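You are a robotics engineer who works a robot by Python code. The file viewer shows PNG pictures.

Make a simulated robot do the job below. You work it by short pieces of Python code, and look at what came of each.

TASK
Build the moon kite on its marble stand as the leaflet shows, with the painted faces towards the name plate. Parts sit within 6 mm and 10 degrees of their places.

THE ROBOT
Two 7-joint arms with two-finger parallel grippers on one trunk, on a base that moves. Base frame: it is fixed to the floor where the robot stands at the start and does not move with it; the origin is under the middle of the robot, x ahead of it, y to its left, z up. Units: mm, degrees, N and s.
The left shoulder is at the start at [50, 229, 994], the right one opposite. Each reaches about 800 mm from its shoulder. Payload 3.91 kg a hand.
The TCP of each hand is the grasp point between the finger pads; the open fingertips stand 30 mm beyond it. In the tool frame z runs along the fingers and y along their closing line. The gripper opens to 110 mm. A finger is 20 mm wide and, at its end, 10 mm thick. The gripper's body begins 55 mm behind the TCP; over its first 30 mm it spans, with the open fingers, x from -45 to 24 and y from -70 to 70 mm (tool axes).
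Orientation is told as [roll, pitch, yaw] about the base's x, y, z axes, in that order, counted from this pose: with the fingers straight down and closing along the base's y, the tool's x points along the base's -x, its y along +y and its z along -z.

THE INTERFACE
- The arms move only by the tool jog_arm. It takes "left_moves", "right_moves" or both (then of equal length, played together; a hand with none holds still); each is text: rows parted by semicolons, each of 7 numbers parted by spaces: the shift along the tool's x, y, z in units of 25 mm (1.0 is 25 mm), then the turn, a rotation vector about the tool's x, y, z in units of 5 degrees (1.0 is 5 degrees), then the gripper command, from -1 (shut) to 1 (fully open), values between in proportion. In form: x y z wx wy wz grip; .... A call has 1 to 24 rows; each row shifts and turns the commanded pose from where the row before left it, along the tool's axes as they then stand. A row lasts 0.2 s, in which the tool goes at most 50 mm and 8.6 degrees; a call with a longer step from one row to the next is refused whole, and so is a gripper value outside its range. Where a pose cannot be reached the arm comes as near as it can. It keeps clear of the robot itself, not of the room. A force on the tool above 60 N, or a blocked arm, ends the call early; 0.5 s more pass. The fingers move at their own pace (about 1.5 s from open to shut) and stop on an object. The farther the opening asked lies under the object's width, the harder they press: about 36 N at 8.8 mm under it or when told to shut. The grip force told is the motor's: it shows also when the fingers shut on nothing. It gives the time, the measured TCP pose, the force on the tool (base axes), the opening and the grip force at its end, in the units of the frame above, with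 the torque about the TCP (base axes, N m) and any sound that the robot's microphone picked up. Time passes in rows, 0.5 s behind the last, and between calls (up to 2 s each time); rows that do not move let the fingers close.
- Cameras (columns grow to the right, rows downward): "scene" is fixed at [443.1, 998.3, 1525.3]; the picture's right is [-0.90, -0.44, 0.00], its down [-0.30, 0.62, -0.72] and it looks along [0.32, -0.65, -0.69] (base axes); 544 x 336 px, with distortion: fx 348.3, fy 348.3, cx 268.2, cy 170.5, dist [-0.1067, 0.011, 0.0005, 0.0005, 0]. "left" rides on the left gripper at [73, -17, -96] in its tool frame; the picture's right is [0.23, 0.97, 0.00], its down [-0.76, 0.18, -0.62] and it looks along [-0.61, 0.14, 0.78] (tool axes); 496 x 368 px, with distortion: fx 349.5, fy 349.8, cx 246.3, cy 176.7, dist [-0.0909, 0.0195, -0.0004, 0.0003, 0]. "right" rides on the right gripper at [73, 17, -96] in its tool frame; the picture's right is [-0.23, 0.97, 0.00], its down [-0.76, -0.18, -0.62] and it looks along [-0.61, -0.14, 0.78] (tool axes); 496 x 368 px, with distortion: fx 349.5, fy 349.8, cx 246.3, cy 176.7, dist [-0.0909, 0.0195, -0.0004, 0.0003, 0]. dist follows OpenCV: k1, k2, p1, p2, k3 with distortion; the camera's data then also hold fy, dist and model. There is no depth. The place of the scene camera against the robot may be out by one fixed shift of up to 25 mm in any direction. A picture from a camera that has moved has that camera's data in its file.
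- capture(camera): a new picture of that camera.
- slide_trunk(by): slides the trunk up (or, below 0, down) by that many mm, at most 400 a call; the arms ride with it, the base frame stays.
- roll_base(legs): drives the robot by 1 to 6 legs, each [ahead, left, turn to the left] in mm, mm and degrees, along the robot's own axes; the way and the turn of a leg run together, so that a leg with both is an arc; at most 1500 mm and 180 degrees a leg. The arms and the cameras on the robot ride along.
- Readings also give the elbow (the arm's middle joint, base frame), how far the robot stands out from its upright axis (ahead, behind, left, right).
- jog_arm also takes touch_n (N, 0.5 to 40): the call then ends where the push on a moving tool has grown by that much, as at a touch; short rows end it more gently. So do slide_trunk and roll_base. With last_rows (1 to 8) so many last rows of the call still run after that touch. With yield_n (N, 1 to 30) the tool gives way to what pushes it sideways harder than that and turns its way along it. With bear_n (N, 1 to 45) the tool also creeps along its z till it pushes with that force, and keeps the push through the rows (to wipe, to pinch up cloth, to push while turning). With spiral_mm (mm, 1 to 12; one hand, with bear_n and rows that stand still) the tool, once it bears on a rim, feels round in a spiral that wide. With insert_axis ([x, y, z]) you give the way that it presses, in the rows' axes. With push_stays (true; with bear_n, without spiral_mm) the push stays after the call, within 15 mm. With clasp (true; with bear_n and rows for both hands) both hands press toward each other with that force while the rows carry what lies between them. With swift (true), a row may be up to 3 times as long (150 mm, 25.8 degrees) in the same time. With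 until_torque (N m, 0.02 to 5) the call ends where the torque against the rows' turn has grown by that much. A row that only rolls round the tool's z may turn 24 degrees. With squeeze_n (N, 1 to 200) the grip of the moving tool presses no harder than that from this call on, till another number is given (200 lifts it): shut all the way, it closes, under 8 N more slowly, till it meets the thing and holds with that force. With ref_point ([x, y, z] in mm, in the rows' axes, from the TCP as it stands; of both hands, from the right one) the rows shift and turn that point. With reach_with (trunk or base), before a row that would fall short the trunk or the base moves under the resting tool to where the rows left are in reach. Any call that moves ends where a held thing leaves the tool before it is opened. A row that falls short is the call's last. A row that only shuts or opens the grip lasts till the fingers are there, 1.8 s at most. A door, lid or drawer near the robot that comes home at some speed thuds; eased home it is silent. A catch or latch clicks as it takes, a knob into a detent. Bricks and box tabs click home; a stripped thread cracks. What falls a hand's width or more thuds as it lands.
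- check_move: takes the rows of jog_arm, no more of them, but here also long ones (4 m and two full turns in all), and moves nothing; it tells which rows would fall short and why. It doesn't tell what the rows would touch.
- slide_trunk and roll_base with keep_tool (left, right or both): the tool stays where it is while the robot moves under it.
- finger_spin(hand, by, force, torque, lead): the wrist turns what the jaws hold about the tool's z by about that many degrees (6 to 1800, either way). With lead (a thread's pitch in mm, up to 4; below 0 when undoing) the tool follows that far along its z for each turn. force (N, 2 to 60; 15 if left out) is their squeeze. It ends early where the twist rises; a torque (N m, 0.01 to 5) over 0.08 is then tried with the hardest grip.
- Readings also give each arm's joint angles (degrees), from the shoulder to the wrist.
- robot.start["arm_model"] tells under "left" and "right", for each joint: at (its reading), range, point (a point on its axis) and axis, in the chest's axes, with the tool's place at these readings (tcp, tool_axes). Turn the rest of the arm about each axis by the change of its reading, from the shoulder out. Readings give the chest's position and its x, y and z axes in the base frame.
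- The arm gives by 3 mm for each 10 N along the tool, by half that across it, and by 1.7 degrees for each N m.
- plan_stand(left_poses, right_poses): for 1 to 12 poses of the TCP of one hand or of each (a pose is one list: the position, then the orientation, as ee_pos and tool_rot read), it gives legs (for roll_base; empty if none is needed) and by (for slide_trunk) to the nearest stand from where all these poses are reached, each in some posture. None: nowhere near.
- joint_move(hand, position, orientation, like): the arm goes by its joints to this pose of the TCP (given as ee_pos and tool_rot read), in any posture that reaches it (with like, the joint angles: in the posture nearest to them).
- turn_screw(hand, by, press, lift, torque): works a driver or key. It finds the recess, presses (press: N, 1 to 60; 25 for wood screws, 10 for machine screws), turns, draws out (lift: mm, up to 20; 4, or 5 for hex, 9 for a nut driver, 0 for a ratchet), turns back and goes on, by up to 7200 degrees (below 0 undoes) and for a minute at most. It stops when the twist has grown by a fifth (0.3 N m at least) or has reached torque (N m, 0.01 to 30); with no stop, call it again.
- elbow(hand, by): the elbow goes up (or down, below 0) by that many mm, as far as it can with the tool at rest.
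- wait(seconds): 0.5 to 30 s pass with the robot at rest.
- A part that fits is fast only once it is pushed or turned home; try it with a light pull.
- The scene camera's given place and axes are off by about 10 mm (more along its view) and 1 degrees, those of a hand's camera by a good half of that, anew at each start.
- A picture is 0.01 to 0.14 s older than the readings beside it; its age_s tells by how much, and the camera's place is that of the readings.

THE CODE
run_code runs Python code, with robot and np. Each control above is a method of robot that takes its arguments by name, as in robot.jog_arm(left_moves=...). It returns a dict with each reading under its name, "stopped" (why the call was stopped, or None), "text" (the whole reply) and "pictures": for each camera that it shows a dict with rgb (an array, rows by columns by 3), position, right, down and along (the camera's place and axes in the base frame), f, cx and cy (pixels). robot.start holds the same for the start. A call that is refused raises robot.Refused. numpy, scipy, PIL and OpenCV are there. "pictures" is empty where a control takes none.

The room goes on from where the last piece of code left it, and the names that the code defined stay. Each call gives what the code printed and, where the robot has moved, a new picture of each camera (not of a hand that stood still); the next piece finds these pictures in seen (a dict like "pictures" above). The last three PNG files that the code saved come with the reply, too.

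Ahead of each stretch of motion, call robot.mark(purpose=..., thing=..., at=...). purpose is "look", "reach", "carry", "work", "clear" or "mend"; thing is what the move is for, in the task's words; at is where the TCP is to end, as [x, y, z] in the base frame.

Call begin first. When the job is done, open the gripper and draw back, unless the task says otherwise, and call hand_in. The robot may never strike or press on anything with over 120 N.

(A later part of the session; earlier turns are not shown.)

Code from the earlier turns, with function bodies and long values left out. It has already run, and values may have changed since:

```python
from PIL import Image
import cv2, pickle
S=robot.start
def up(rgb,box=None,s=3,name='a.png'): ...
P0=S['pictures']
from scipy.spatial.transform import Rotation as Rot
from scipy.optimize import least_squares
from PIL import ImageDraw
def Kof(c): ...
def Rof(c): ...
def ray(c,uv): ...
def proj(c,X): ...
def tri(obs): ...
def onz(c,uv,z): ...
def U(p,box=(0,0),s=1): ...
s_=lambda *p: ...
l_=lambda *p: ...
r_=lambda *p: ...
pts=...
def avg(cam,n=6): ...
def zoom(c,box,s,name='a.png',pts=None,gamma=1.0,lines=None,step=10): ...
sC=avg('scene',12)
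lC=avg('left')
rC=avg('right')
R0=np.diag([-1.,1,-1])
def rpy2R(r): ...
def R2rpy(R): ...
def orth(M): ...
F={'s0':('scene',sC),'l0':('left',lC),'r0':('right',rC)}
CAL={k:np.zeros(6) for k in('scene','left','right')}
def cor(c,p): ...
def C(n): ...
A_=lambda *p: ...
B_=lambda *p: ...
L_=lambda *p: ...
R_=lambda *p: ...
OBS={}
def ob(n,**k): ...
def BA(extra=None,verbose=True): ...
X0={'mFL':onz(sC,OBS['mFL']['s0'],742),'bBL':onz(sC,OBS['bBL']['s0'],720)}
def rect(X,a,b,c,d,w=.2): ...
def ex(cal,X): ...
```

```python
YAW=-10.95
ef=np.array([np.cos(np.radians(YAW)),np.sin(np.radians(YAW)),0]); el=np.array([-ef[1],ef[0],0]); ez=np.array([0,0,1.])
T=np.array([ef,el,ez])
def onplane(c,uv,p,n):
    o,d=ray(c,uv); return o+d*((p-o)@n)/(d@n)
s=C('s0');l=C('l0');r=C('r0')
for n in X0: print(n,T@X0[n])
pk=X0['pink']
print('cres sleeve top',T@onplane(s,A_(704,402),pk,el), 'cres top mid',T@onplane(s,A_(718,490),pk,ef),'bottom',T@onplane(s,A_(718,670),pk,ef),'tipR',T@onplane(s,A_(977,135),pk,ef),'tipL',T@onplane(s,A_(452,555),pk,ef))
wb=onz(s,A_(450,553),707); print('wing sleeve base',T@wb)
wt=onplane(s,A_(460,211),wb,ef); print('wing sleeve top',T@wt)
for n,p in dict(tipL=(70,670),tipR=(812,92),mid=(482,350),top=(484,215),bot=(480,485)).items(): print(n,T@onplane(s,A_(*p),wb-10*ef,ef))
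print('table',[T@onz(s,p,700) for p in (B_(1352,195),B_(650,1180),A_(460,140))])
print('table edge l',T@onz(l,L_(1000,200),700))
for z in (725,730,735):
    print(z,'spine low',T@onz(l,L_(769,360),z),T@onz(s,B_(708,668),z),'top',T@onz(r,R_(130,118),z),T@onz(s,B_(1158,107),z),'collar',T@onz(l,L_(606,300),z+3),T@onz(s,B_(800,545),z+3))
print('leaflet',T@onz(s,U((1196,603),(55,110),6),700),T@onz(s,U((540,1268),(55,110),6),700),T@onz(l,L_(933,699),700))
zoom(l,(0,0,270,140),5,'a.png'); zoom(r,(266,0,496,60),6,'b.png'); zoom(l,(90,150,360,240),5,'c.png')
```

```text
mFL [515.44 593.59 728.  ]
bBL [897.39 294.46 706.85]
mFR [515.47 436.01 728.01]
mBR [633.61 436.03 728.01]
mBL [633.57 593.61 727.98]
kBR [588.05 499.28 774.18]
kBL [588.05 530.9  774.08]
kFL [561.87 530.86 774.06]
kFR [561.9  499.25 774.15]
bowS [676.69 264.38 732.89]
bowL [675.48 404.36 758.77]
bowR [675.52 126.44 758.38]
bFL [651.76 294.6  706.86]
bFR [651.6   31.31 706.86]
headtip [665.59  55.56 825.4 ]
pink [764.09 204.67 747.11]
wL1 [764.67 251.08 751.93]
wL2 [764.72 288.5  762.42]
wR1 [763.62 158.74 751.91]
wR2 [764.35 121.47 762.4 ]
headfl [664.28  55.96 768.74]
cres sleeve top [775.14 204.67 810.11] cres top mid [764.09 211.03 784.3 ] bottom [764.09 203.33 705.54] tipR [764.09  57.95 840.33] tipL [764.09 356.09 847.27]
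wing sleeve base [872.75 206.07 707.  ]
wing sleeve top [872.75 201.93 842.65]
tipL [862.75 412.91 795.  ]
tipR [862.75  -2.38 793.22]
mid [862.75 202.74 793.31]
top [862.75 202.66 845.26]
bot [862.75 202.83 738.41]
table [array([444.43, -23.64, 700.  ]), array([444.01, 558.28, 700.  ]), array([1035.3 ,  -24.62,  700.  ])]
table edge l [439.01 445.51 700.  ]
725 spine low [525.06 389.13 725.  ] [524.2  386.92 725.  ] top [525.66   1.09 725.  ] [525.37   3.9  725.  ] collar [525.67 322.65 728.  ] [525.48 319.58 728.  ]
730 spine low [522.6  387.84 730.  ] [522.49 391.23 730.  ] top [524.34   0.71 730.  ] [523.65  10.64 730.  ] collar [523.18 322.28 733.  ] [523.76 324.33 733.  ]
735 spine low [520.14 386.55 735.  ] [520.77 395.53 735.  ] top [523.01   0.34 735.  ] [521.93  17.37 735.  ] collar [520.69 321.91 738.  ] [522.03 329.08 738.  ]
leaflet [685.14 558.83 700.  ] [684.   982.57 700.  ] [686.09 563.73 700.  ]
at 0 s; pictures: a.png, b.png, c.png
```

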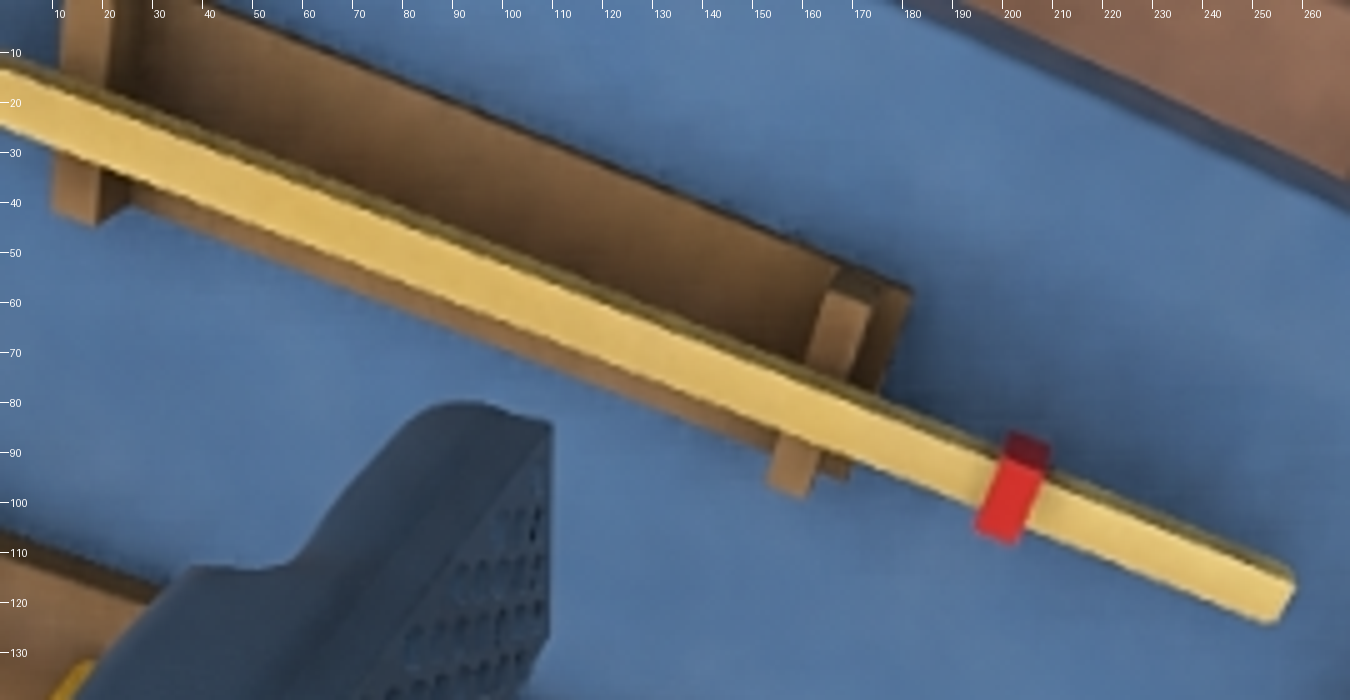

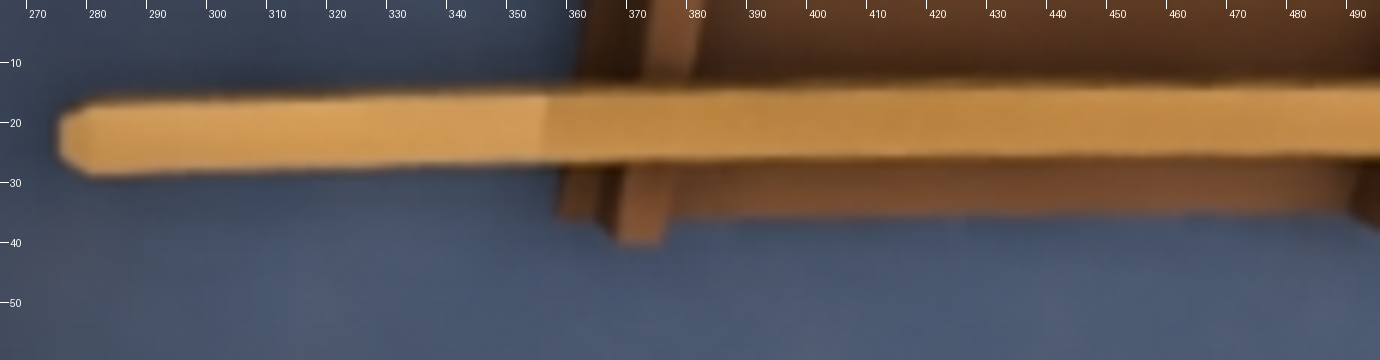

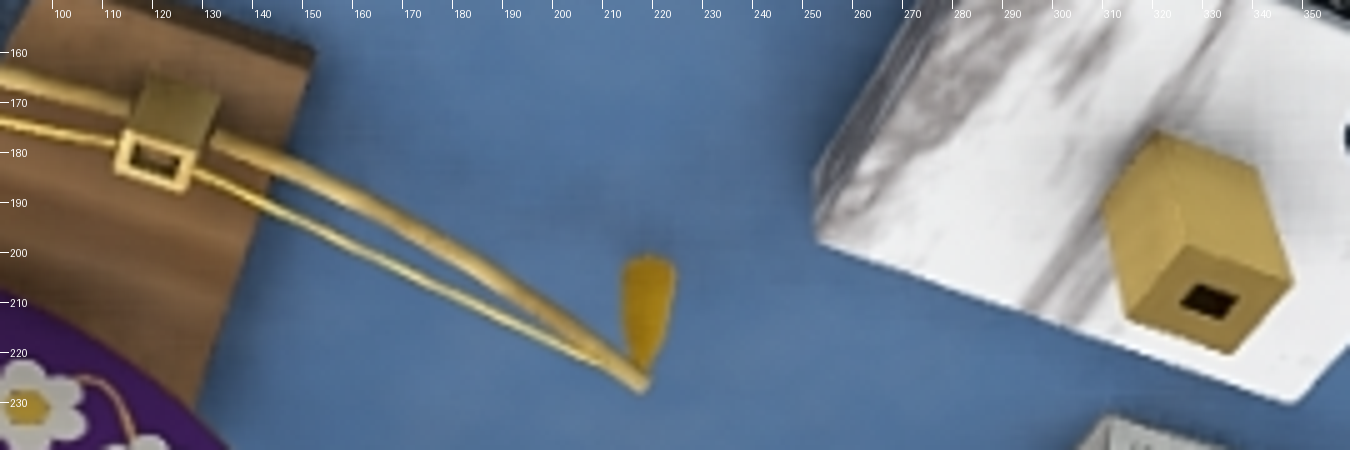

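```python
AM=S['arm_model']
def fk(h,q,chest=(0,0.4,993.3),hd=0.):
    m=AM[h]; R=np.eye(3); t=np.zeros(3); P=[];A=[]
    for i in range(7):
        a=np.array(m['axis'][i]);p=np.array(m['point'][i])
        P.append(R@p+t);A.append(R@a)
        Ri=cv2.Rodrigues(a/np.linalg.norm(a)*np.radians(q[i]-m['at'][i]))[0]
        t=t+R@(p-Ri@p); R=R@Ri
    Rc=cv2.Rodrigues(np.array([0,0,np.radians(hd)]))[0]; c=np.array(chest)
    return Rc@(R@np.array(m['tcp'])+t)+c, Rc@R@orth(np.array(m['tool_axes']).T), np.array(P)@Rc.T+c, np.array(A)@Rc.T
def ik(h,p,R,q0,chest=(0,.4,993.3),hd=0.,it=60):
    rg=np.array(AM[h]['range']); q=np.clip(np.array(q0,float),rg[:,0],rg[:,1]); mid=rg.mean(1); hw=(rg[:,1]-rg[:,0])/2
    for k in range(it):
        x,Rx,P,A=fk(h,q,chest,hd)
        e=np.r_[(p-x)/300,cv2.Rodrigues(R@Rx.T)[0].ravel()]
        J=np.r_[np.cross(A,x-P).T/300,A.T]
        u=(q-mid)/hw; W=np.diag(1/(1+20*u**12))
        Jp=W@J.T@np.linalg.inv(J@W@J.T+1e-4*np.eye(6))
        dq=Jp@e+((np.eye(7)-Jp@J)@(-0.1*u**7) if k<it-5 else 0)
        dq*=min(1,.3/(np.abs(dq).max()+1e-9))
        q=np.clip(q+np.degrees(dq),rg[:,0],rg[:,1])
    x,Rx,P,A=fk(h,q,chest,hd)
    return q,np.linalg.norm(p-x)+3*np.degrees(np.linalg.norm(cv2.Rodrigues(R@Rx.T)[0])),P[3]
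def W(f,l,z): return T.T@np.array([f,l,z],float)
def Rxz(x,z): return np.array([x,np.cross(z,x),z]).T
cs=lambda a:(np.cos(np.radians(a)),np.sin(np.radians(a)))
def Rdir(d,th):  # fingers along horizontal d, tilted th below level, camera on top
    c,s=cs(th); return Rxz(c*ez+s*d,c*d-s*ez)
def sim(h,wps,q,chest,hd,n=8):
    x,R,_,_=fk(h,q,chest,hd)
    for nm,p,R2 in wps:
        rv=Rot.from_matrix(R2@R.T).as_rotvec(); worst=0
        for k in range(1,n+1):
            q,e,elb=ik(h,x+(p-x)*k/n,Rot.from_rotvec(rv*k/n).as_matrix()@R,q,chest,hd,25); worst=max(worst,e)
        print(f'{nm:10s}',np.round(q),'err %.1f worst %.1f'%(e,worst),'elbow',np.round(T@elb),'rot %.0f'%np.degrees(np.linalg.norm(rv)))
        x,R=p,R2
    return q
def G(nm,g,R,d=15): return nm,W(*g)-d*R[:,2],R
th=30
Lw=[G('pre',(524,220,800),Rdir(el,90-th)@np.diag([-1,-1,1])),G('spine',(524,230,724),Rdir(el,90-th)@np.diag([-1,-1,1])),G('up',(524,230,900),Rdir(el,90-th)@np.diag([-1,-1,1])),
G('over',(575,515,950),Rdir(ef,th)),G('in',(575,515,887),Rdir(ef,th)),G('back',(520,515,910),Rdir(ef,th)),G('cres',(775,205,798),Rdir(ef,th)),G('crestop',(575,515,1216),Rdir(ef,th)),G('cresin',(575,515,889),Rdir(ef,th))]
Rw=[G('mid',(700,150,1000),Rdir(-ef,90)@Rot.from_euler('z',45,degrees=True).as_matrix()),G('wing',(870,203,828),Rdir(el,50)),G('wtop',(572,515,1246),Rdir(el,50)),G('win',(572,515,1022),Rdir(el,50)),G('bow',(676,265,722),Rdir(el,60)),G('btop',(575,515,1140),Rdir(el,60)),G('head',(670,56,757),Rdir(el,50)),G('htop',(572,515,1175),Rdir(el,50))]
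for b,hd,z in [((0,0),0,993),((0,0),0,1080),((140,170),30+YAW,1080),((160,150),20+YAW,1080)]:
    print('base',b,hd,z); ch=W(*b,z)
    sim('left',Lw,AM['left']['at'],ch,hd)
    if b[0]: sim('right',Rw,AM['right']['at'],ch,hd)
```

```text
base (0, 0) 0 993
pre        [ 103.    5. -117.   67.   92.  -95.  136.] err 0.0 worst 0.0 elbow [ 302.  304. 1057.] rot 84
spine      [  92.    7. -112.   65.   81.  -93.  137.] err 0.0 worst 0.0 elbow [306. 312. 995.] rot 0
up         [ 117.    5. -121.   65.  103.  -98.  129.] err 0.0 worst 0.0 elbow [ 280.  298. 1123.] rot 0
over       [ 139.   51. -147.   84.  124.  -12.  172.] err 111.1 worst 111.1 elbow [ 103.  492. 1136.] rot 120
in         [ 134.   51. -147.   85.  127.   -4.  172.] err 141.1 worst 151.1 elbow [ 116.  495. 1121.] rot 0
back       [ 160.   77. -147.  122.  164.   36.   62.] err 482.4 worst 579.4 elbow [  -9.  537. 1063.] rot 0
cres       [ 111.  -13. -147.   53.  164.    9.  172.] err 304.1 worst 435.8 elbow [ 301.  209. 1084.] rot 0
crestop    [ 141.   37. -130.   43.  133.  -56.  166.] err 0.0 worst 285.3 elbow [ 139.  440. 1184.] rot 0
cresin     [ 134.   51. -147.   86.  127.   -4.  172.] err 143.7 worst 143.7 elbow [ 115.  495. 1122.] rot 0
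base (0, 0) 0 1080
pre        [  90.    5. -112.   63.   80.  -93.  138.] err 0.0 worst 0.0 elbow [ 308.  304. 1073.] rot 84
spine      [  77.    5. -104.   55.   66.  -91.  135.] err 0.0 worst 0.0 elbow [ 300.  299. 1005.] rot 0
up         [ 105.    7. -117.   68.   93.  -95.  135.] err 0.0 worst 0.0 elbow [ 298.  311. 1153.] rot 0
over       [ 53.  -0.  40.  83.  12. -84. 133.] err 0.0 worst 0.0 elbow [255. 295. 905.] rot 120
in         [ 48.  -2.  44.  81.  13. -78. 127.] err 0.0 worst 0.0 elbow [241. 281. 883.] rot 0
back       [ 43.  -2.  43.  94.  17. -88. 130.] err 0.0 worst 0.0 elbow [224. 282. 864.] rot 0
cres       [ 73. -17.  94.   7. -92. -12. 172.] err 16.5 worst 16.5 elbow [302. 220. 990.] rot 0
crestop    [ 170.   39.    6.    2.  -83. -105.  172.] err 898.4 worst 1597.3 elbow [ -10.  432. 1320.] rot 0
cresin     [ 170.   40.    1.    2.  -89. -111.  172.] err 1097.3 worst 1112.6 elbow [ -12.  436. 1316.] rot 0
base (140, 170) 19.05 1080
pre        [  73.  -23.  -95.   64.   61. -113.  151.] err 66.4 worst 66.4 elbow [368. 405. 999.] rot 66
spine      [  58.  -23.  -93.   57.   43. -110.  144.] err 57.3 worst 64.6 elbow [342. 390. 933.] rot 0
up         [  96.  -23.  -96.   69.   85. -111.  153.] err 43.3 worst 52.3 elbow [ 378.  411. 1108.] rot 0
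over       [ 139.   17. -147.  120.  164.   30.  153.] err 147.6 worst 155.4 elbow [ 211.  567. 1294.] rot 120
in         [ 124.   21. -147.  116.  164.   36.  144.] err 100.0 worst 143.5 elbow [ 238.  605. 1232.] rot 0
back       [ 131.   30. -147.  129.  164.   39.  136.] err 127.4 worst 127.4 elbow [ 184.  628. 1248.] rot 0
cres       [ 47. -23. -56.  42. 164.  42.  46.] err 121.4 worst 197.3 elbow [321. 381. 899.] rot 0
crestop    [ 78. -23.  18. 101. 164. 115. -27.] err 128.4 worst 151.2 elbow [ 374.  436. 1041.] rot 0
cresin     [ 20. -23.  10. 120. 164.  87. -43.] err 210.5 worst 210.5 elbow [230. 350. 818.] rot 0
mid        [ 122.   53. -112.   93.  -71.   93.  -68.] err 0.0 worst 0.0 elbow [ 568. -119. 1182.] rot 75
wing       [ 77.  43. -83.  41. -56.  65. -73.] err 0.0 worst 0.0 elbow [ 600.  -54. 1030.] rot 60
wtop       [123.   3. -81.  48. -66.  79.  -6.] err 0.0 worst 0.0 elbow [ 521.  129. 1252.] rot 0
win        [102.  16. -89.  83. -84.  56.   8.] err 0.0 worst 0.0 elbow [ 589.   85. 1144.] rot 0
bow        [ 66.  51. -90.  93. -95.  44. -22.] err 0.0 worst 0.0 elbow [ 579. -105.  996.] rot 10
btop       [113.   4. -81.  58. -74.  81.  -2.] err 0.0 worst 0.0 elbow [ 546.  135. 1205.] rot 0
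head       [ 59.  87. -89. 102. -54.  38. -73.] err 0.0 worst 0.0 elbow [ 479. -255. 1062.] rot 10
htop       [112.   9. -74.  65. -78.  76.   1.] err 0.0 worst 0.0 elbow [ 560.  114. 1199.] rot 0
base (160, 150) 9.05 1080
pre        [  89.  -15. -108.   82.   85. -101.  167.] err 0.0 worst 0.0 elbow [ 439.  391. 1070.] rot 75
spine      [  71.  -12. -104.   77.   65. -106.  163.] err 0.0 worst 0.0 elbow [421. 400. 976.] rot 0
up         [ 119.  -17. -116.   87.  113.  -89.  161.] err 0.0 worst 0.0 elbow [ 409.  370. 1214.] rot 0
over       [ 147.   49. -147.  137.  164.   37.  119.] err 278.5 worst 313.9 elbow [ 174.  639. 1250.] rot 120
in         [ 127.   50. -147.  128.  164.   39.  120.] err 141.8 worst 261.5 elbow [ 218.  658. 1191.] rot 0
back       [ 134.   68. -147.  142.  164.   42.   98.] err 206.0 worst 206.0 elbow [ 127.  684. 1156.] rot 0
cres       [ 33. -20. -40.  66. 159.  50.  33.] err 0.0 worst 162.6 elbow [328. 329. 848.] rot 0
crestop    [ 86. -23.  32. 111. 153. 115. -45.] err 122.7 worst 122.7 elbow [ 439.  377. 1076.] rot 0
cresin     [ 25. -23.  30. 131. 164.  96. -53.] err 222.4 worst 222.4 elbow [296. 324. 825.] rot 0
mid        [ 118.   35. -109.   85.  -67.   90.  -68.] err 0.0 worst 0.0 elbow [ 564. -118. 1199.] rot 65
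wing       [ 79.  21. -82.  25. -59.  69. -76.] err 0.0 worst 0.0 elbow [ 591.  -33. 1027.] rot 60
wtop       [128. -23. -89.  14. -50.  83. -23.] err 5.1 worst 5.1 elbow [ 444.  158. 1250.] rot 0
win        [105.  -2. -92.  68. -76.  53.   1.] err 0.0 worst 0.0 elbow [ 556.   84. 1157.] rot 0
bow        [ 70.  34. -93.  84. -94.  46. -23.] err 0.0 worst 0.0 elbow [ 575. -107.  985.] rot 10
btop       [118. -17. -88.  35. -62.  79. -14.] err 0.0 worst 0.0 elbow [ 488.  143. 1217.] rot 0
head       [ 63.  71. -88. 101. -67.  41. -60.] err 0.0 worst 0.0 elbow [ 483. -282. 1027.] rot 10
htop       [116. -10. -79.  47. -69.  72.  -8.] err 0.0 worst 0.0 elbow [ 514.  112. 1217.] rot 0
at 0 s; pictures: none, as the robot has not moved
```

```python
ST=dict(S)
def pose(h,st=None):
    st=st or ST; return np.array(st[h+'_ee_pos'],float),rpy2R(st[h+'_tool_rot'])
def rows_from(p,R,seq):
    out=[]
    for p2,R2,g in seq:
        d=R.T@(p2-p)/25; w=np.degrees(Rot.from_matrix(R.T@R2).as_rotvec())/5
        out.append(' '.join('%.4f'%v for v in (*d,*w,g))); p,R=p2,R2
    return out
def chk(h,wps):
    rws=rows_from(*pose(h),[(p,R,1) for _,p,R in wps])
    o=robot.check_move(**{h+'_moves':'; '.join(rws)}); print(o['text']); return o
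o=chk('left',Lw[:6]); print(o.keys())
o=chk('left',Lw)
def P6(w): return [*map(float,w[1]),*map(float,R2rpy(w[2]))]
print(robot.plan_stand(right_poses=[P6(w) for w in Rw[1:]+Lw[6:]])['text'])
c=robot.capture(camera='left'); print(c['text'],c.keys(), c['pictures']['left']['position'])
```

```text
every row is in reach
dict_keys(['stopped', 'text', 'every row is in reach', 'pictures'])
every row is in reach
legs: [[300.0, 300.0, 0.0], [0.0, 0.0, 15.0]]
by: 0.0
taken dict_keys(['stopped', 'text', 'taken', 'pictures']) [ 399.2  225.5 1085.8]
at 0 s; pictures: scene
```

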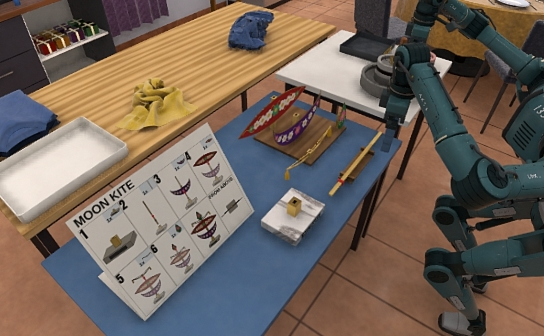

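```python
from scipy.spatial.transform import Slerp
from scipy.ndimage import gaussian_filter1d
GR={'left':1.,'right':1.}
gap2g=lambda mm: mm/55.-1
def path(p,R,g,wps,v=40.,w=7.5,rnd=12.,ramp=1.5,n=None):
    Ps=[p]+[x[0] for x in wps]; Rs=[R]+[x[1] for x in wps]; Gs=[g]
    for x in wps: Gs.append(x[2] if len(x)>2 and x[2] is not None else Gs[-1])
    vs=[x[3] if len(x)>3 else v for x in wps]
    dt=[max(np.linalg.norm(Ps[i+1]-Ps[i])/vs[i],np.degrees(Rot.from_matrix(Rs[i].T@Rs[i+1]).magnitude())/w,1e-3) for i in range(len(wps))]
    t=np.r_[0,np.cumsum(dt)]; N=600; tt=np.linspace(0,t[-1],N)
    Q=[Rot.from_matrix(r).as_quat() for r in Rs]
    Pd=np.stack([np.interp(tt,t,np.array(Ps)[:,k]) for k in range(3)],1); Qd=Slerp(t,Rot.from_quat(Q))(tt).as_quat()
    for i in range(1,N):
        if Qd[i]@Qd[i-1]<0: Qd[i]*=-1
    D=np.c_[Pd,Qd]
    if len(wps)>1 and rnd>0:
        E=np.r_[2*D[0]-D[:0:-1],D,2*D[-1]-D[-2::-1]]
        D=gaussian_filter1d(E,rnd/v/t[-1]*N,axis=0)[N-1:2*N-1]
    n=n or max(1,int(np.ceil(t[-1]+ramp)))
    k=np.arange(n)+.5; vel=np.minimum(1,np.minimum(k,n-k)/max(ramp,1e-6)); u=np.cumsum(vel)/vel.sum()*t[-1]
    out=[]
    for x in u:
        d=np.array([np.interp(x,tt,D[:,j]) for j in range(7)])
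        out.append((d[:3],Rot.from_quat(d[3:]).as_matrix(),float(np.interp(x,t,Gs))))
    return out
LOG=[]
def show(h,o=None):
    o=o or ST; p,R=pose(h,o)
    print(h,'t',o['time_s'],'stop',o['stopped'],'| T',T@p,'rot',o[h+'_tool_rot'],'F',T@np.array(o[h+'_force']),'M',T@np.array(o[h+'_torque']),'gap',o[h+'_finger_gap'],o[h+'_gripper_force'],'q',o[h+'_joint angles'])
    ex_={k:v for k,v in o.items() if k not in S}
    if ex_: print('   ',ex_)
def keep(o):
    global ST
    ST=o; LOG.append({k:v for k,v in o.items() if k!='pictures'}); return o
CMD={h:pose(h) for h in GR}
def play(seqs,check=False,frm=None,**kw):
    rws={h:rows_from(*((frm or {}).get(h) or pose(h)),s) for h,s in seqs.items()}; n=len(next(iter(rws.values())))
    if check:
        print(n,'rows',robot.check_move(**{h+'_moves':'; '.join(r[:24]) for h,r in rws.items()})['text']); return
    assert n<=24,n
    o=keep(robot.jog_arm(**{h+'_moves':'; '.join(r) for h,r in rws.items()},**kw))
    for h,s in seqs.items():
        GR[h]=s[-1][2]; CMD[h]=s[-1][:2]; show(h); p,R=pose(h)
        print('    off aim',T@(p-s[-1][0]),T@np.degrees(Rot.from_matrix(R@s[-1][1].T).as_rotvec()))
    return o
def go(h,wps,v=40.,w=7.5,rnd=12.,ramp=1.5,n=None,**kw): return play({h:path(*pose(h),GR[h],wps,v,w,rnd,ramp,n)},**kw)
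TP={}
def snap(tag,cams=('left','scene')):
    for c in cams:
        F[c[0]+tag]=(c,avg(c,5))
        if c!='scene': TP[c[0]+tag]=pose(c)
TP['l0']=pose('left');TP['r0']=pose('right')
Rsp=Rdir(el,60)@np.diag([-1,-1,1])
p=W(524,232,790)-19*Rsp[:,2]
go('left',[(p,Rsp,gap2g(44))],check=True)
robot.mark(purpose='reach',thing='kite spine',at=list(map(float,W(524,240,724)-19*Rsp[:,2])))
o=go('left',[(p,Rsp,gap2g(44))]); print(o['text'])
snap('1')
zoom(C('l1'),(0,0,496,300),3,'a.png',pts=proj(C('l1'),list(X0.values())),step=20)
```

```text
13 rows every row is in reach
left t 3.1 stop None | T [524.7  222.42 807.8 ] rot [0.1, -30.0, 79.4] F [-0.39 -0.08 -0.4 ] M [ 0.02  0.   -0.01] gap 45.4 0.0 q [94.2, 9.5, -101.6, 67.0, 77.2, -103.3, 134.9]
    {"left joints allow a turn about the tool's z of": [300.0, -40.0]}
    off aim [ 0.7  -0.08  1.35] [-0.    0.09  0.4 ]
time_s: 3.1
left_ee_pos: [557.4, 118.7, 807.8]
left_tool_rot: [0.1, -30.0, 79.4]
left_force: [-0.4, 0.0, -0.4]
left_torque: [0.02, 0.0, -0.01]
left_finger_gap: 45.4
left_gripper_force: 0.0
left_joint angles: [94.2, 9.5, -101.6, 67.0, 77.2, -103.3, 134.9]
left_elbow: [356.2, 258.2, 1014.9]
right_ee_pos: [478.4, -126.4, 1032.9]
right_tool_rot: [0.1, 0.0, 0.0]
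right_force: [-0.2, 0.4, 0.8]
right_torque: [0.01, 0.0, 0.02]
right_finger_gap: 110.1
right_gripper_force: 0.1
right_joint angles: [108.6, 25.8, -75.0, 79.1, -76.5, 115.2, -121.3]
right_elbow: [321.3, -344.7, 1092.3]
left joints allow a turn about the tool's z of: [300.0, -40.0]
trunk travel left (down, up): [-214.0, 289.0]
robot x, y, heading: [-3.2, 0.3, 0.1]
stands out: [610.0, 295.0, 329.0, 416.0]
chest position: [0.0, 0.5, 993.3]
chest axes: [[1.0, 0.0, 0.0], [0.0, 1.0, -0.0001], [0.0, 0.0001, 1.0]]
at 3 s; pictures: scene, left, a.png
```

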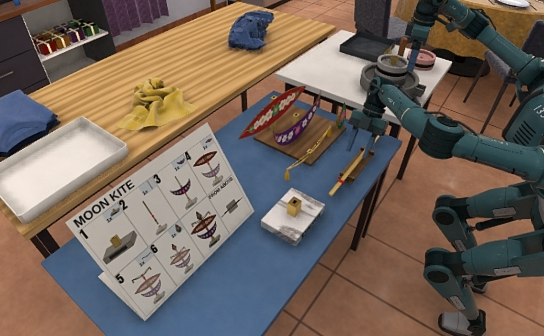

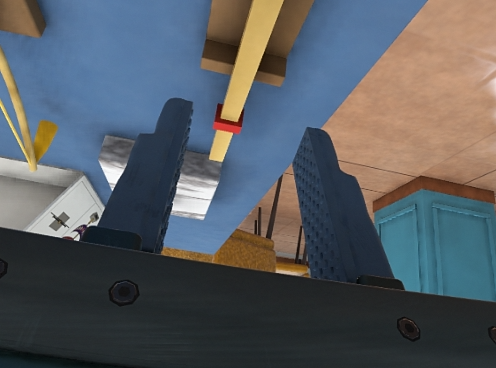

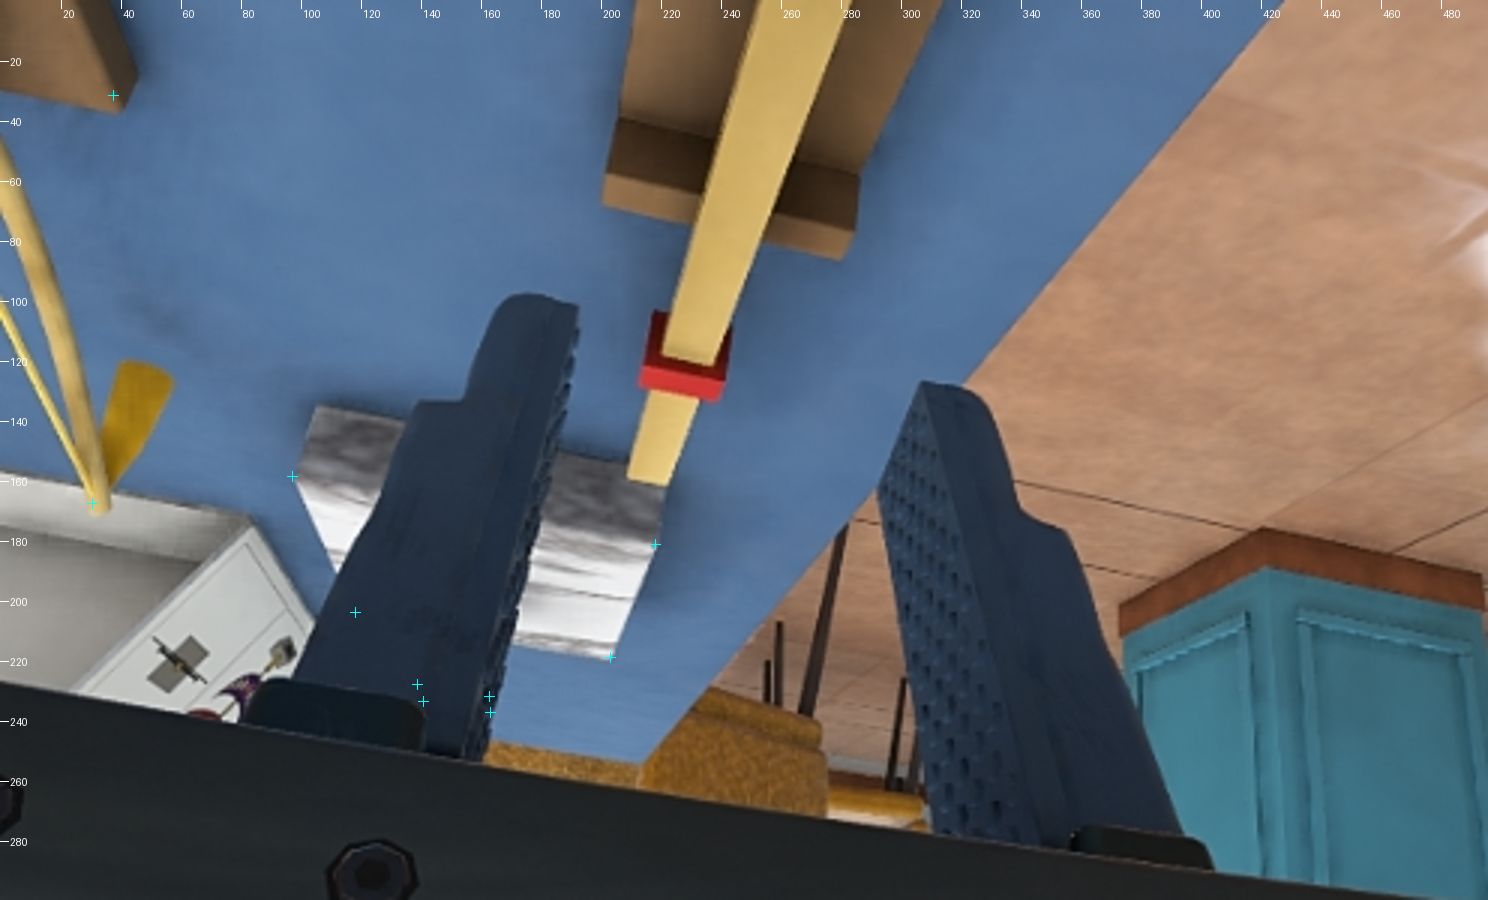

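```python
zoom(C('l1'),(180,25,320,175),8,'a.png',gamma=.8)
zoom(C('l1'),(10,10,230,230),6,'b.png',gamma=.8)
def tiles(items,name='a.png',cols=3):
    ims=[zoom(*it[:3],None,**(it[3] if len(it)>3 else {})) for it in items]
    w=max(i.width for i in ims);h=max(i.height for i in ims)
    im=Image.new('RGB',(w*min(cols,len(ims)),h*((len(ims)+cols-1)//cols)))
    for k,i in enumerate(ims): im.paste(i,(w*(k%cols),h*(k//cols)))
    im.save(name)
g=dict(gamma=.6)
tiles([(lC,(80,75,140,135),8,g),(lC,(345,130,405,190),8,g),(lC,(150,50,210,110),8,g),(rC,(100,115,160,175),8,g),(rC,(355,62,415,122),8,g),(lC,(240,95,300,155),8,g)],'c.png')
```

```text
at 3 s; pictures: a.png, b.png, c.png
```

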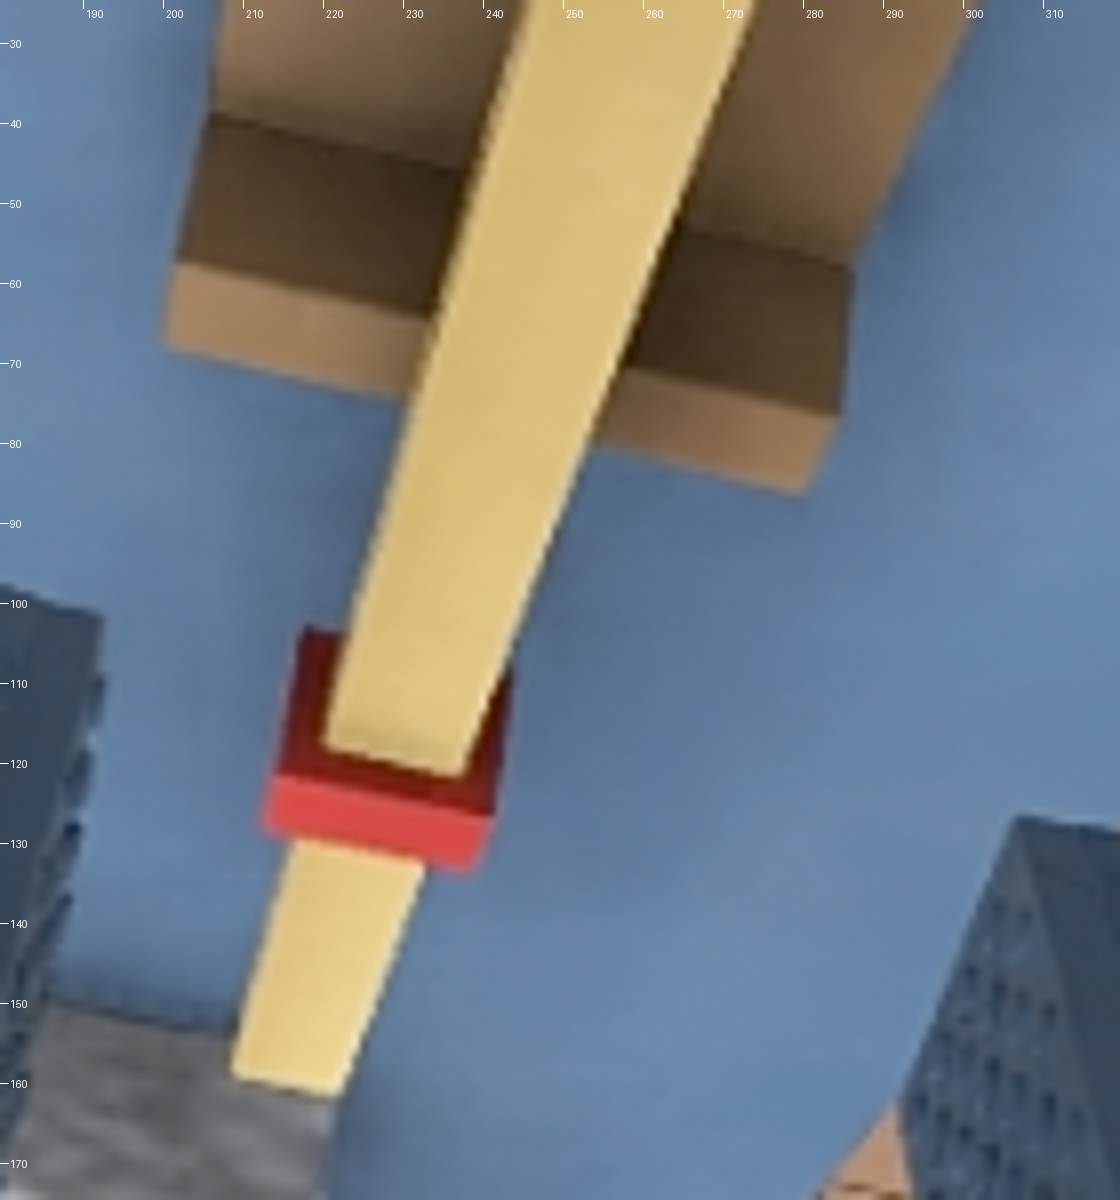

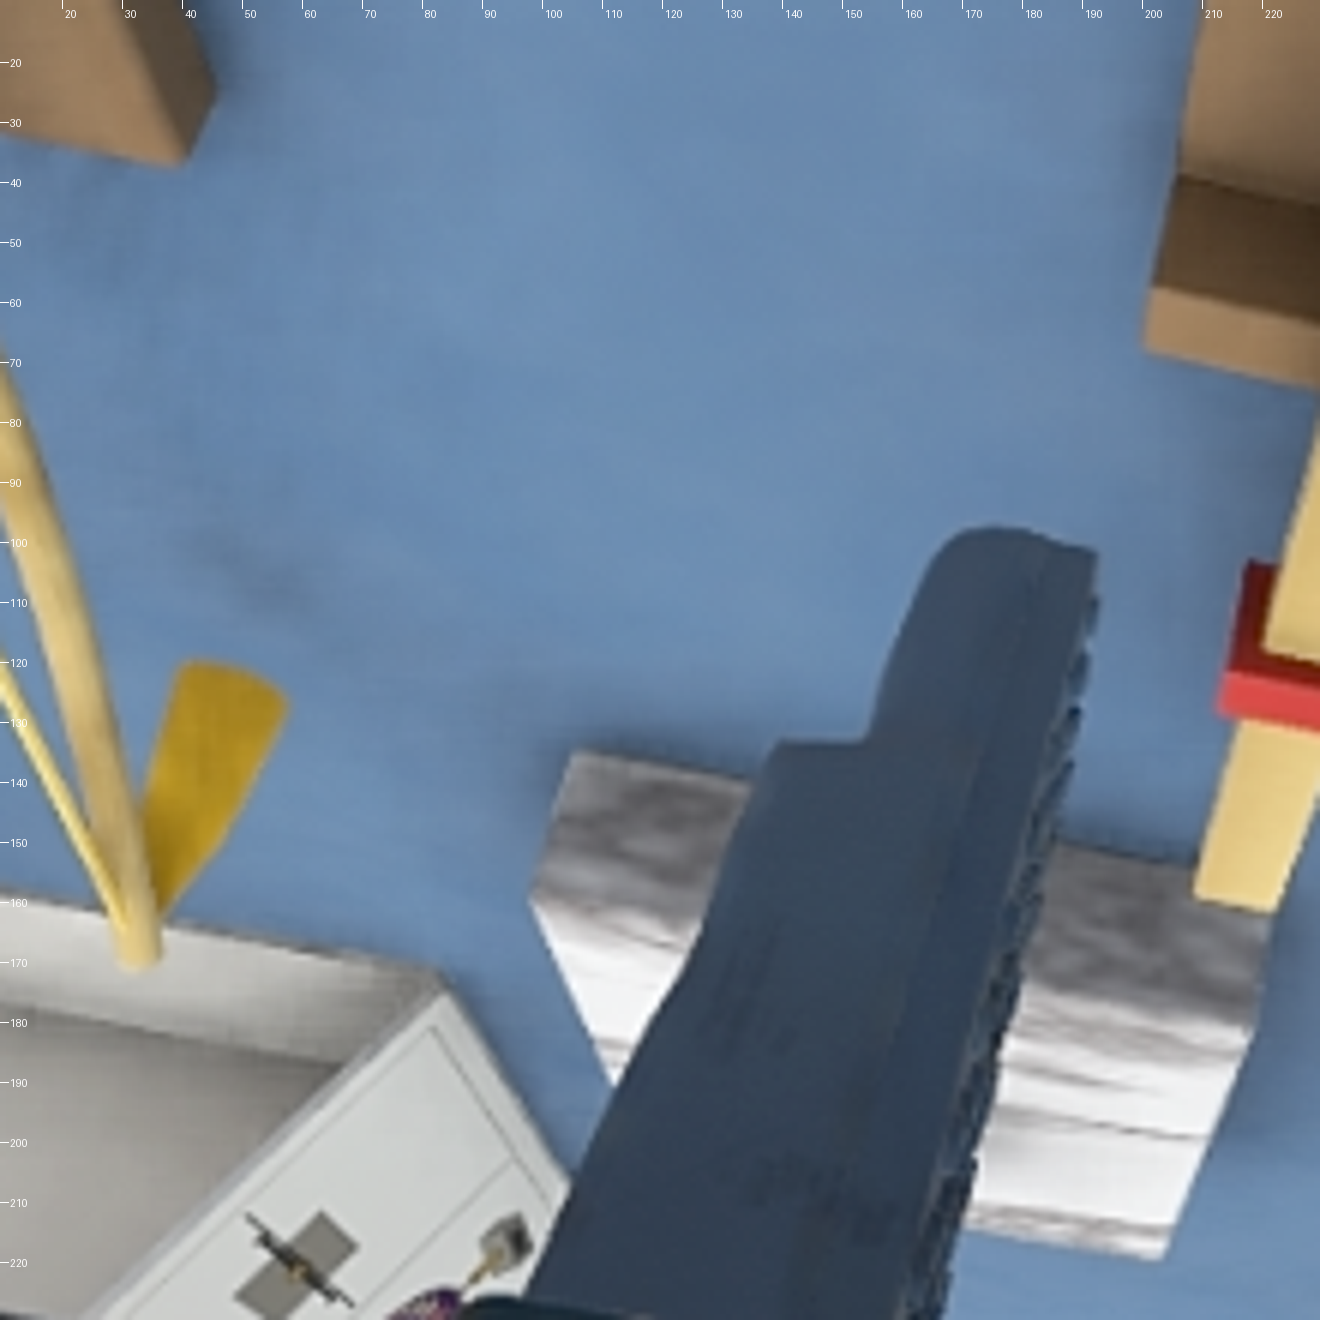

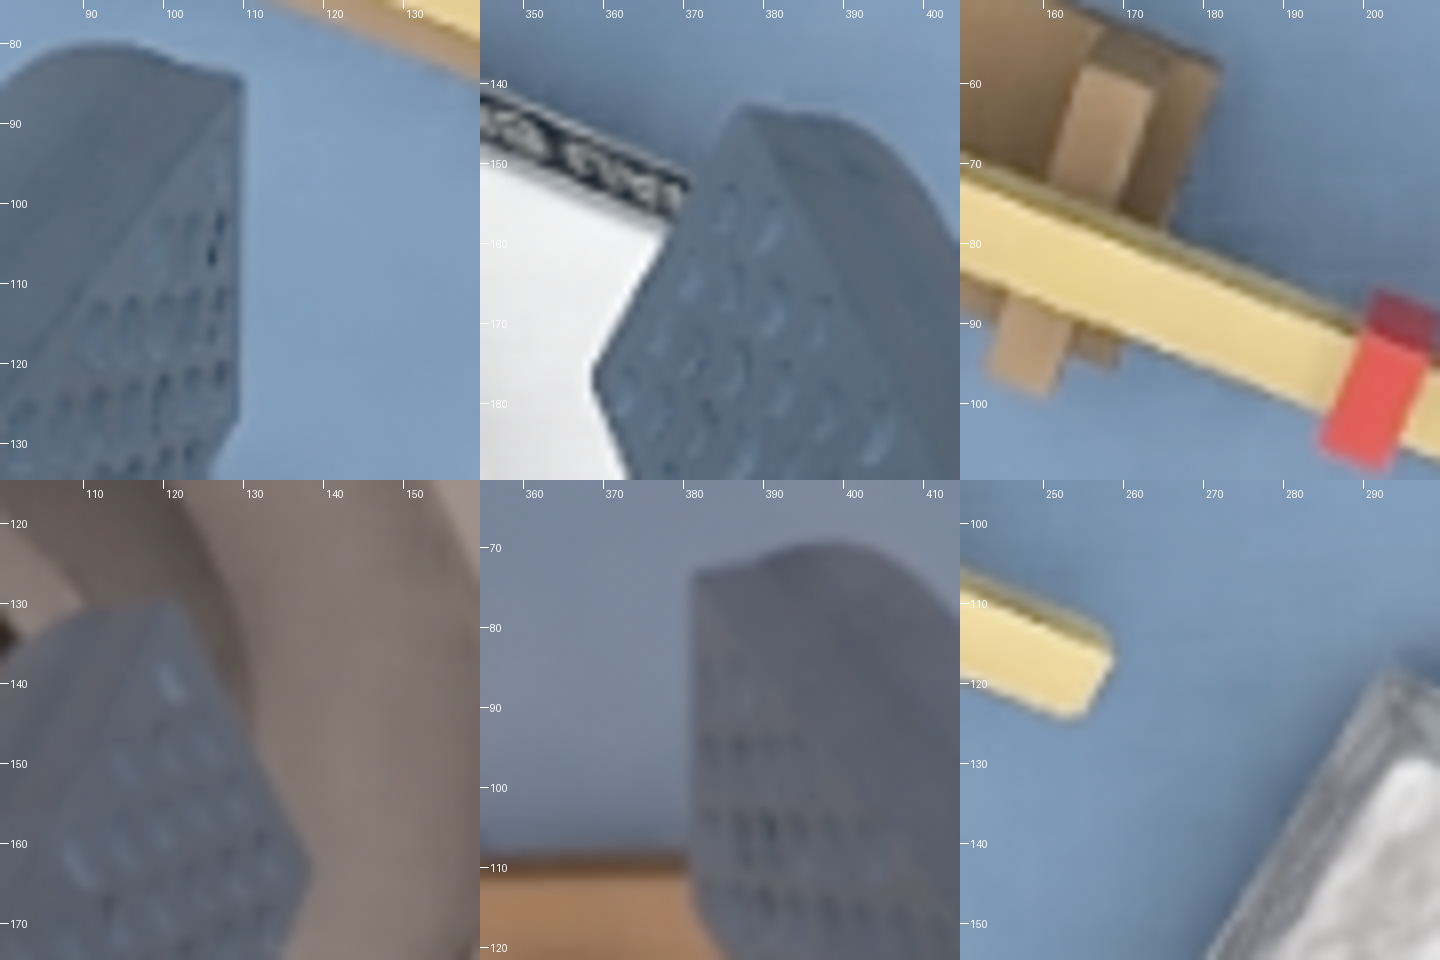

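```python
a=lambda *p:U(p,(180,25),8); b=lambda *p:U(p,(10,10),6); t3=lambda x,y:U((x-960,y),(150,50),8); t6=lambda x,y:U((x-960,y-480),(240,95),8)
ob('uBR',l1=a(177,262),l0=t3(981,374)); ob('uBL',l1=a(162,347),l0=t3(1049,401)); ob('uFR',l1=a(842,418),l0=t3(1085,60)); ob('uFL',l1=a(803,496),l0=t3(1156,87)); ob('uFRb',l1=a(855,270),l0=t3(1102,17))
ob('cBR',l1=a(273,772),l0=t3(1316,448)); ob('cBL',l1=a(261,832),l0=t3(1385,476)); ob('cFR',l1=a(497,817),l0=t3(1364,325)); ob('cFL',l1=a(474,877),l0=t3(1433,352))
ob('eB',l1=a(230,1076),l0=t6(1062,720)); ob('eF',l1=a(340,1098),l0=t6(1103,640))
ob('bFL',l1=b(182,169)); ob('mBR',l1=b(529,899)); ob('mFR',l1=b(1254,1030)); ob('mFL',l1=b(1164,1261))
FO=[('l0',110.1,1,-1,U((246,77),(80,75),8)),('l0',110.1,-1,-1,U((241,415),(80,75),8)),('l0',110.1,1,1,U((260,101),(345,130),8)),('l0',110.1,-1,1,U((108,375),(345,130),8)),
('l1',45.4,1,-1,a(104,617)),('l1',45.4,1,1,a(1015,813)),('l1',45.4,-1,1,a(893,1105)),
('r0',110.1,1,-1,U((172,114),(100,115),8)),('r0',110.1,-1,-1,U((316,392),(100,115),8)),('r0',110.1,1,1,U((208,90),(355,62),8)),('r0',110.1,-1,1,U((209,413),(355,62),8))]
for f in TP:
    p,R=TP[f]; c=F[f][1]; print(f,R.T@(c['position']-p),np.round(R.T@Rof(c),4).T.ravel().tolist())
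def fing(cal,X):
    r=list((X['fing']-[10,0,30])/[1,.7,1])
    for f,gap,sx,sy,uv in FO:
        p,R=TP[f]; cn,c=F[f]; q=X['fing']
        r+=list((proj(cor(c,cal[cn]),p+R@[sx*q[0],sy*(gap/2+q[1]),q[2]])[0]-uv)/1.0)
    return r
OBS['fing']={}; X0['fing']=np.array([10,0,30.])
def lev(X,ns,w=.2): return [(X[n][2]-X[ns[0]][2])/w for n in ns[1:]]
ex2=lambda cal,X: ex(cal,X)+fing(cal,X)+lev(X,['uBR','uBL','uFR','uFL'])+lev(X,['cBR','cBL','cFR','cFL'])
BA(ex2)
print(np.array(fing(CAL,X0)))
for n in X0: print(n,T@X0[n])
z=(X0['eB'][2]+X0['eF'][2])/2
for p in [(323,748),(462,778),(530,0),(756,0)]: print(T@onz(C('l1'),a(*p),z))
print(T@onz(C('r0'),(275,22.3),z-3))
```

```text
l0 [ 72.33 -17.   -96.43] [0.226, 0.9742, -0.0008, -0.7643, 0.1768, -0.6202, -0.6039, 0.1407, 0.7846]
r0 [ 73.1   17.87 -95.27] [-0.2273, 0.9738, 0.0003, -0.7618, -0.1776, -0.623, -0.6066, -0.1418, 0.7823]
l1 [ 74.1  -15.77 -95.23] [0.2261, 0.974, -0.0002, -0.7613, 0.1767, -0.6237, -0.6075, 0.1412, 0.7816]
cost 43.65126407477777
scene [-9.56  6.49  3.39 -0.43  0.26  0.29] [4.62 4.67 5.52 0.23 0.25 0.2 ]
left [-0.91 -1.39 -1.91  0.01  0.43 -0.45] [0.46 0.68 1.32 0.08 0.14 0.12]
right [-3.52  5.19 -6.78 -0.    0.45  0.34] [0.52 0.76 1.36 0.16 0.16 0.14]
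mFR [588.03 330.78 729.92] [0.45 0.74 0.8 ] {'s0': 0.1, 'l0': 0.3, 'l1': 0.7}
mBR [705.03 308.72 729.92] [0.62 0.87 0.79] {'s0': 0.2, 'l0': 0.2, 'l1': 0.1}
mBL [734.44 464.65 730.04] [0.93 1.31 0.82] {'s0': 0.1, 'l0': 0.1}
mFL [617.44 486.75 730.02] [0.83 1.28 0.82] {'s0': 0.2, 'l1': 0.7}
kBR [671.81 379.76 776.43] [0.9  0.95 1.05] {'s0': 0.5, 'l0': 0.2}
kBL [677.76 410.99 776.33] [0.9  1.05 1.06] {'s0': 0.5, 'l0': 0.3}
kFL [651.92 415.87 776.31] [0.88 1.04 1.05] {'s0': 0.4, 'l0': 0.3}
kFR [646.   384.64 776.4 ] [0.79 0.92 1.05] {'s0': 0.3, 'l0': 0.2}
bowS [714.07 131.87 736.13] [1.52 1.05 1.85] {'s0': 0.4, 'l0': 0.1}
bowL [739.59 269.7  761.68] [1.18 0.9  1.28] {'s0': 0.1, 'l0': 0.0}
bowR [687.03  -4.27 761.5 ] [1.09 0.85 1.33] {'s0': 0.3, 'r0': 0.1}
bFL [694.96 166.52 710.89] [0.72 0.82 0.88] {'s0': 0.0, 'l0': 0.2, 'r0': 0.1, 'l1': 0.1}
bFR [644.7  -93.36 710.88] [0.95 0.91 0.9 ] {'s0': 0.2, 'r0': 0.0}
bBL [936.9  119.75 710.88] [2.27 1.32 0.9 ] {'s0': 0.2}
headtip [663.75 -72.83 828.87] [1.3  0.7  1.63] {'s0': 0.0, 'r0': 0.0}
pink [789.3   56.59 750.03] [1.18 1.   1.32] {'s0': 0.3, 'l0': 0.1, 'r0': 0.1}
wL1 [798.08 102.36 755.25] [1.48 1.2  1.38] {'s0': 0.3, 'l0': 0.1}
wL2 [805.29 139.06 765.65] [1.48 1.12 1.36] {'s0': 0.1, 'l0': 0.0}
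wR1 [779.74  11.03 755.23] [1.44 1.03 1.37] {'s0': 0.2, 'r0': 0.1}
wR2 [773.4  -25.95 765.64] [1.44 0.99 1.36] {'s0': 0.1, 'r0': 0.1}
headfl [662.32 -71.84 772.18] [1.27 0.79 1.74] {'s0': 0.0, 'r0': 0.0}
uBR [590.88 161.26 719.52] [0.29 0.61 0.77] {'l1': 0.1, 'l0': 0.3}
uBL [592.92 170.98 719.52] [0.3  0.61 0.78] {'l1': 0.1, 'l0': 0.2}
uFR [542.12 170.72 719.48] [0.33 0.56 0.77] {'l1': 0.1, 'l0': 0.1}
uFL [543.86 180.5  719.48] [0.33 0.55 0.77] {'l1': 0.1, 'l0': 0.2}
uFRb [541.94 170.58 705.41] [0.37 0.59 0.86] {'l1': 0.3, 'l0': 0.8}
cBR [585.05 210.05 731.82] [0.29 0.58 0.73] {'l1': 0.2, 'l0': 0.2}
cBL [586.83 220.35 731.88] [0.31 0.6  0.74] {'l1': 0.2, 'l0': 0.4}
cFR [565.67 213.57 731.74] [0.29 0.57 0.74] {'l1': 0.2, 'l0': 0.2}
cFL [567.51 223.76 731.89] [0.31 0.58 0.74] {'l1': 0.3, 'l0': 0.3}
eB [594.67 279.93 729.16] [0.4  0.7  0.81] {'l1': 0.3, 'l0': 0.4}
eF [582.2  282.75 728.69] [0.45 0.68 0.81] {'l1': 0.4, 'l0': 0.7}
fing [ 9.76  1.25 29.67] [0.19 0.45 0.9 ] {}
[-0.24  1.79 -0.33  0.96 -1.3   1.03 -0.82  1.03 -1.39  1.03 -1.15 -2.99  1.31 -2.02  1.58 -1.34  1.81 -0.02 -0.12 -0.24 -0.41 -0.07 -0.29 -0.04
  1.23]
mFL [513.74 595.17 730.02]
bBL [897.1  295.53 710.88]
mFR [514.49 436.46 729.92]
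mBR [633.55 437.02 729.92]
mBL [632.81 595.7  730.04]
kBR [587.44 500.46 776.43]
kBL [587.35 532.25 776.33]
kFL [561.06 532.13 776.31]
kFR [561.18 500.35 776.4 ]
bowS [676.02 265.11 736.13]
bowL [674.89 405.28 761.68]
bowR [675.33 126.31 761.5 ]
bFL [650.68 295.5  710.89]
bFR [650.7   30.8  710.88]
headtip [665.5   54.58 828.87]
pink [764.18 205.48 750.03]
wL1 [764.1  252.09 755.25]
wL2 [764.22 289.5  765.65]
wR1 [763.44 158.94 755.23]
wR2 [764.25 121.43 765.64]
headfl [663.91  55.28 772.18]
fing [ 9.34  3.08 29.67]
uBR [549.49 270.56 719.52]
uBL [549.64 280.49 719.52]
uFR [499.82 270.59 719.48]
uFL [499.67 280.53 719.48]
uFRb [499.67 270.42 705.41]
cBR [534.5  317.36 731.82]
cBL [534.29 327.8  731.88]
cFR [514.81 317.13 731.74]
cFL [514.68 327.49 731.89]
eB [530.67 387.8  729.16]
eF [517.9  388.19 728.69]
[530.64 316.46 728.92]
[518.43 316.52 728.92]
[531.32 229.56 728.92]
[518.97 225.32 728.92]
[524.59  -0.42 725.92]
at 3 s; pictures: none, as the robot has not moved
```

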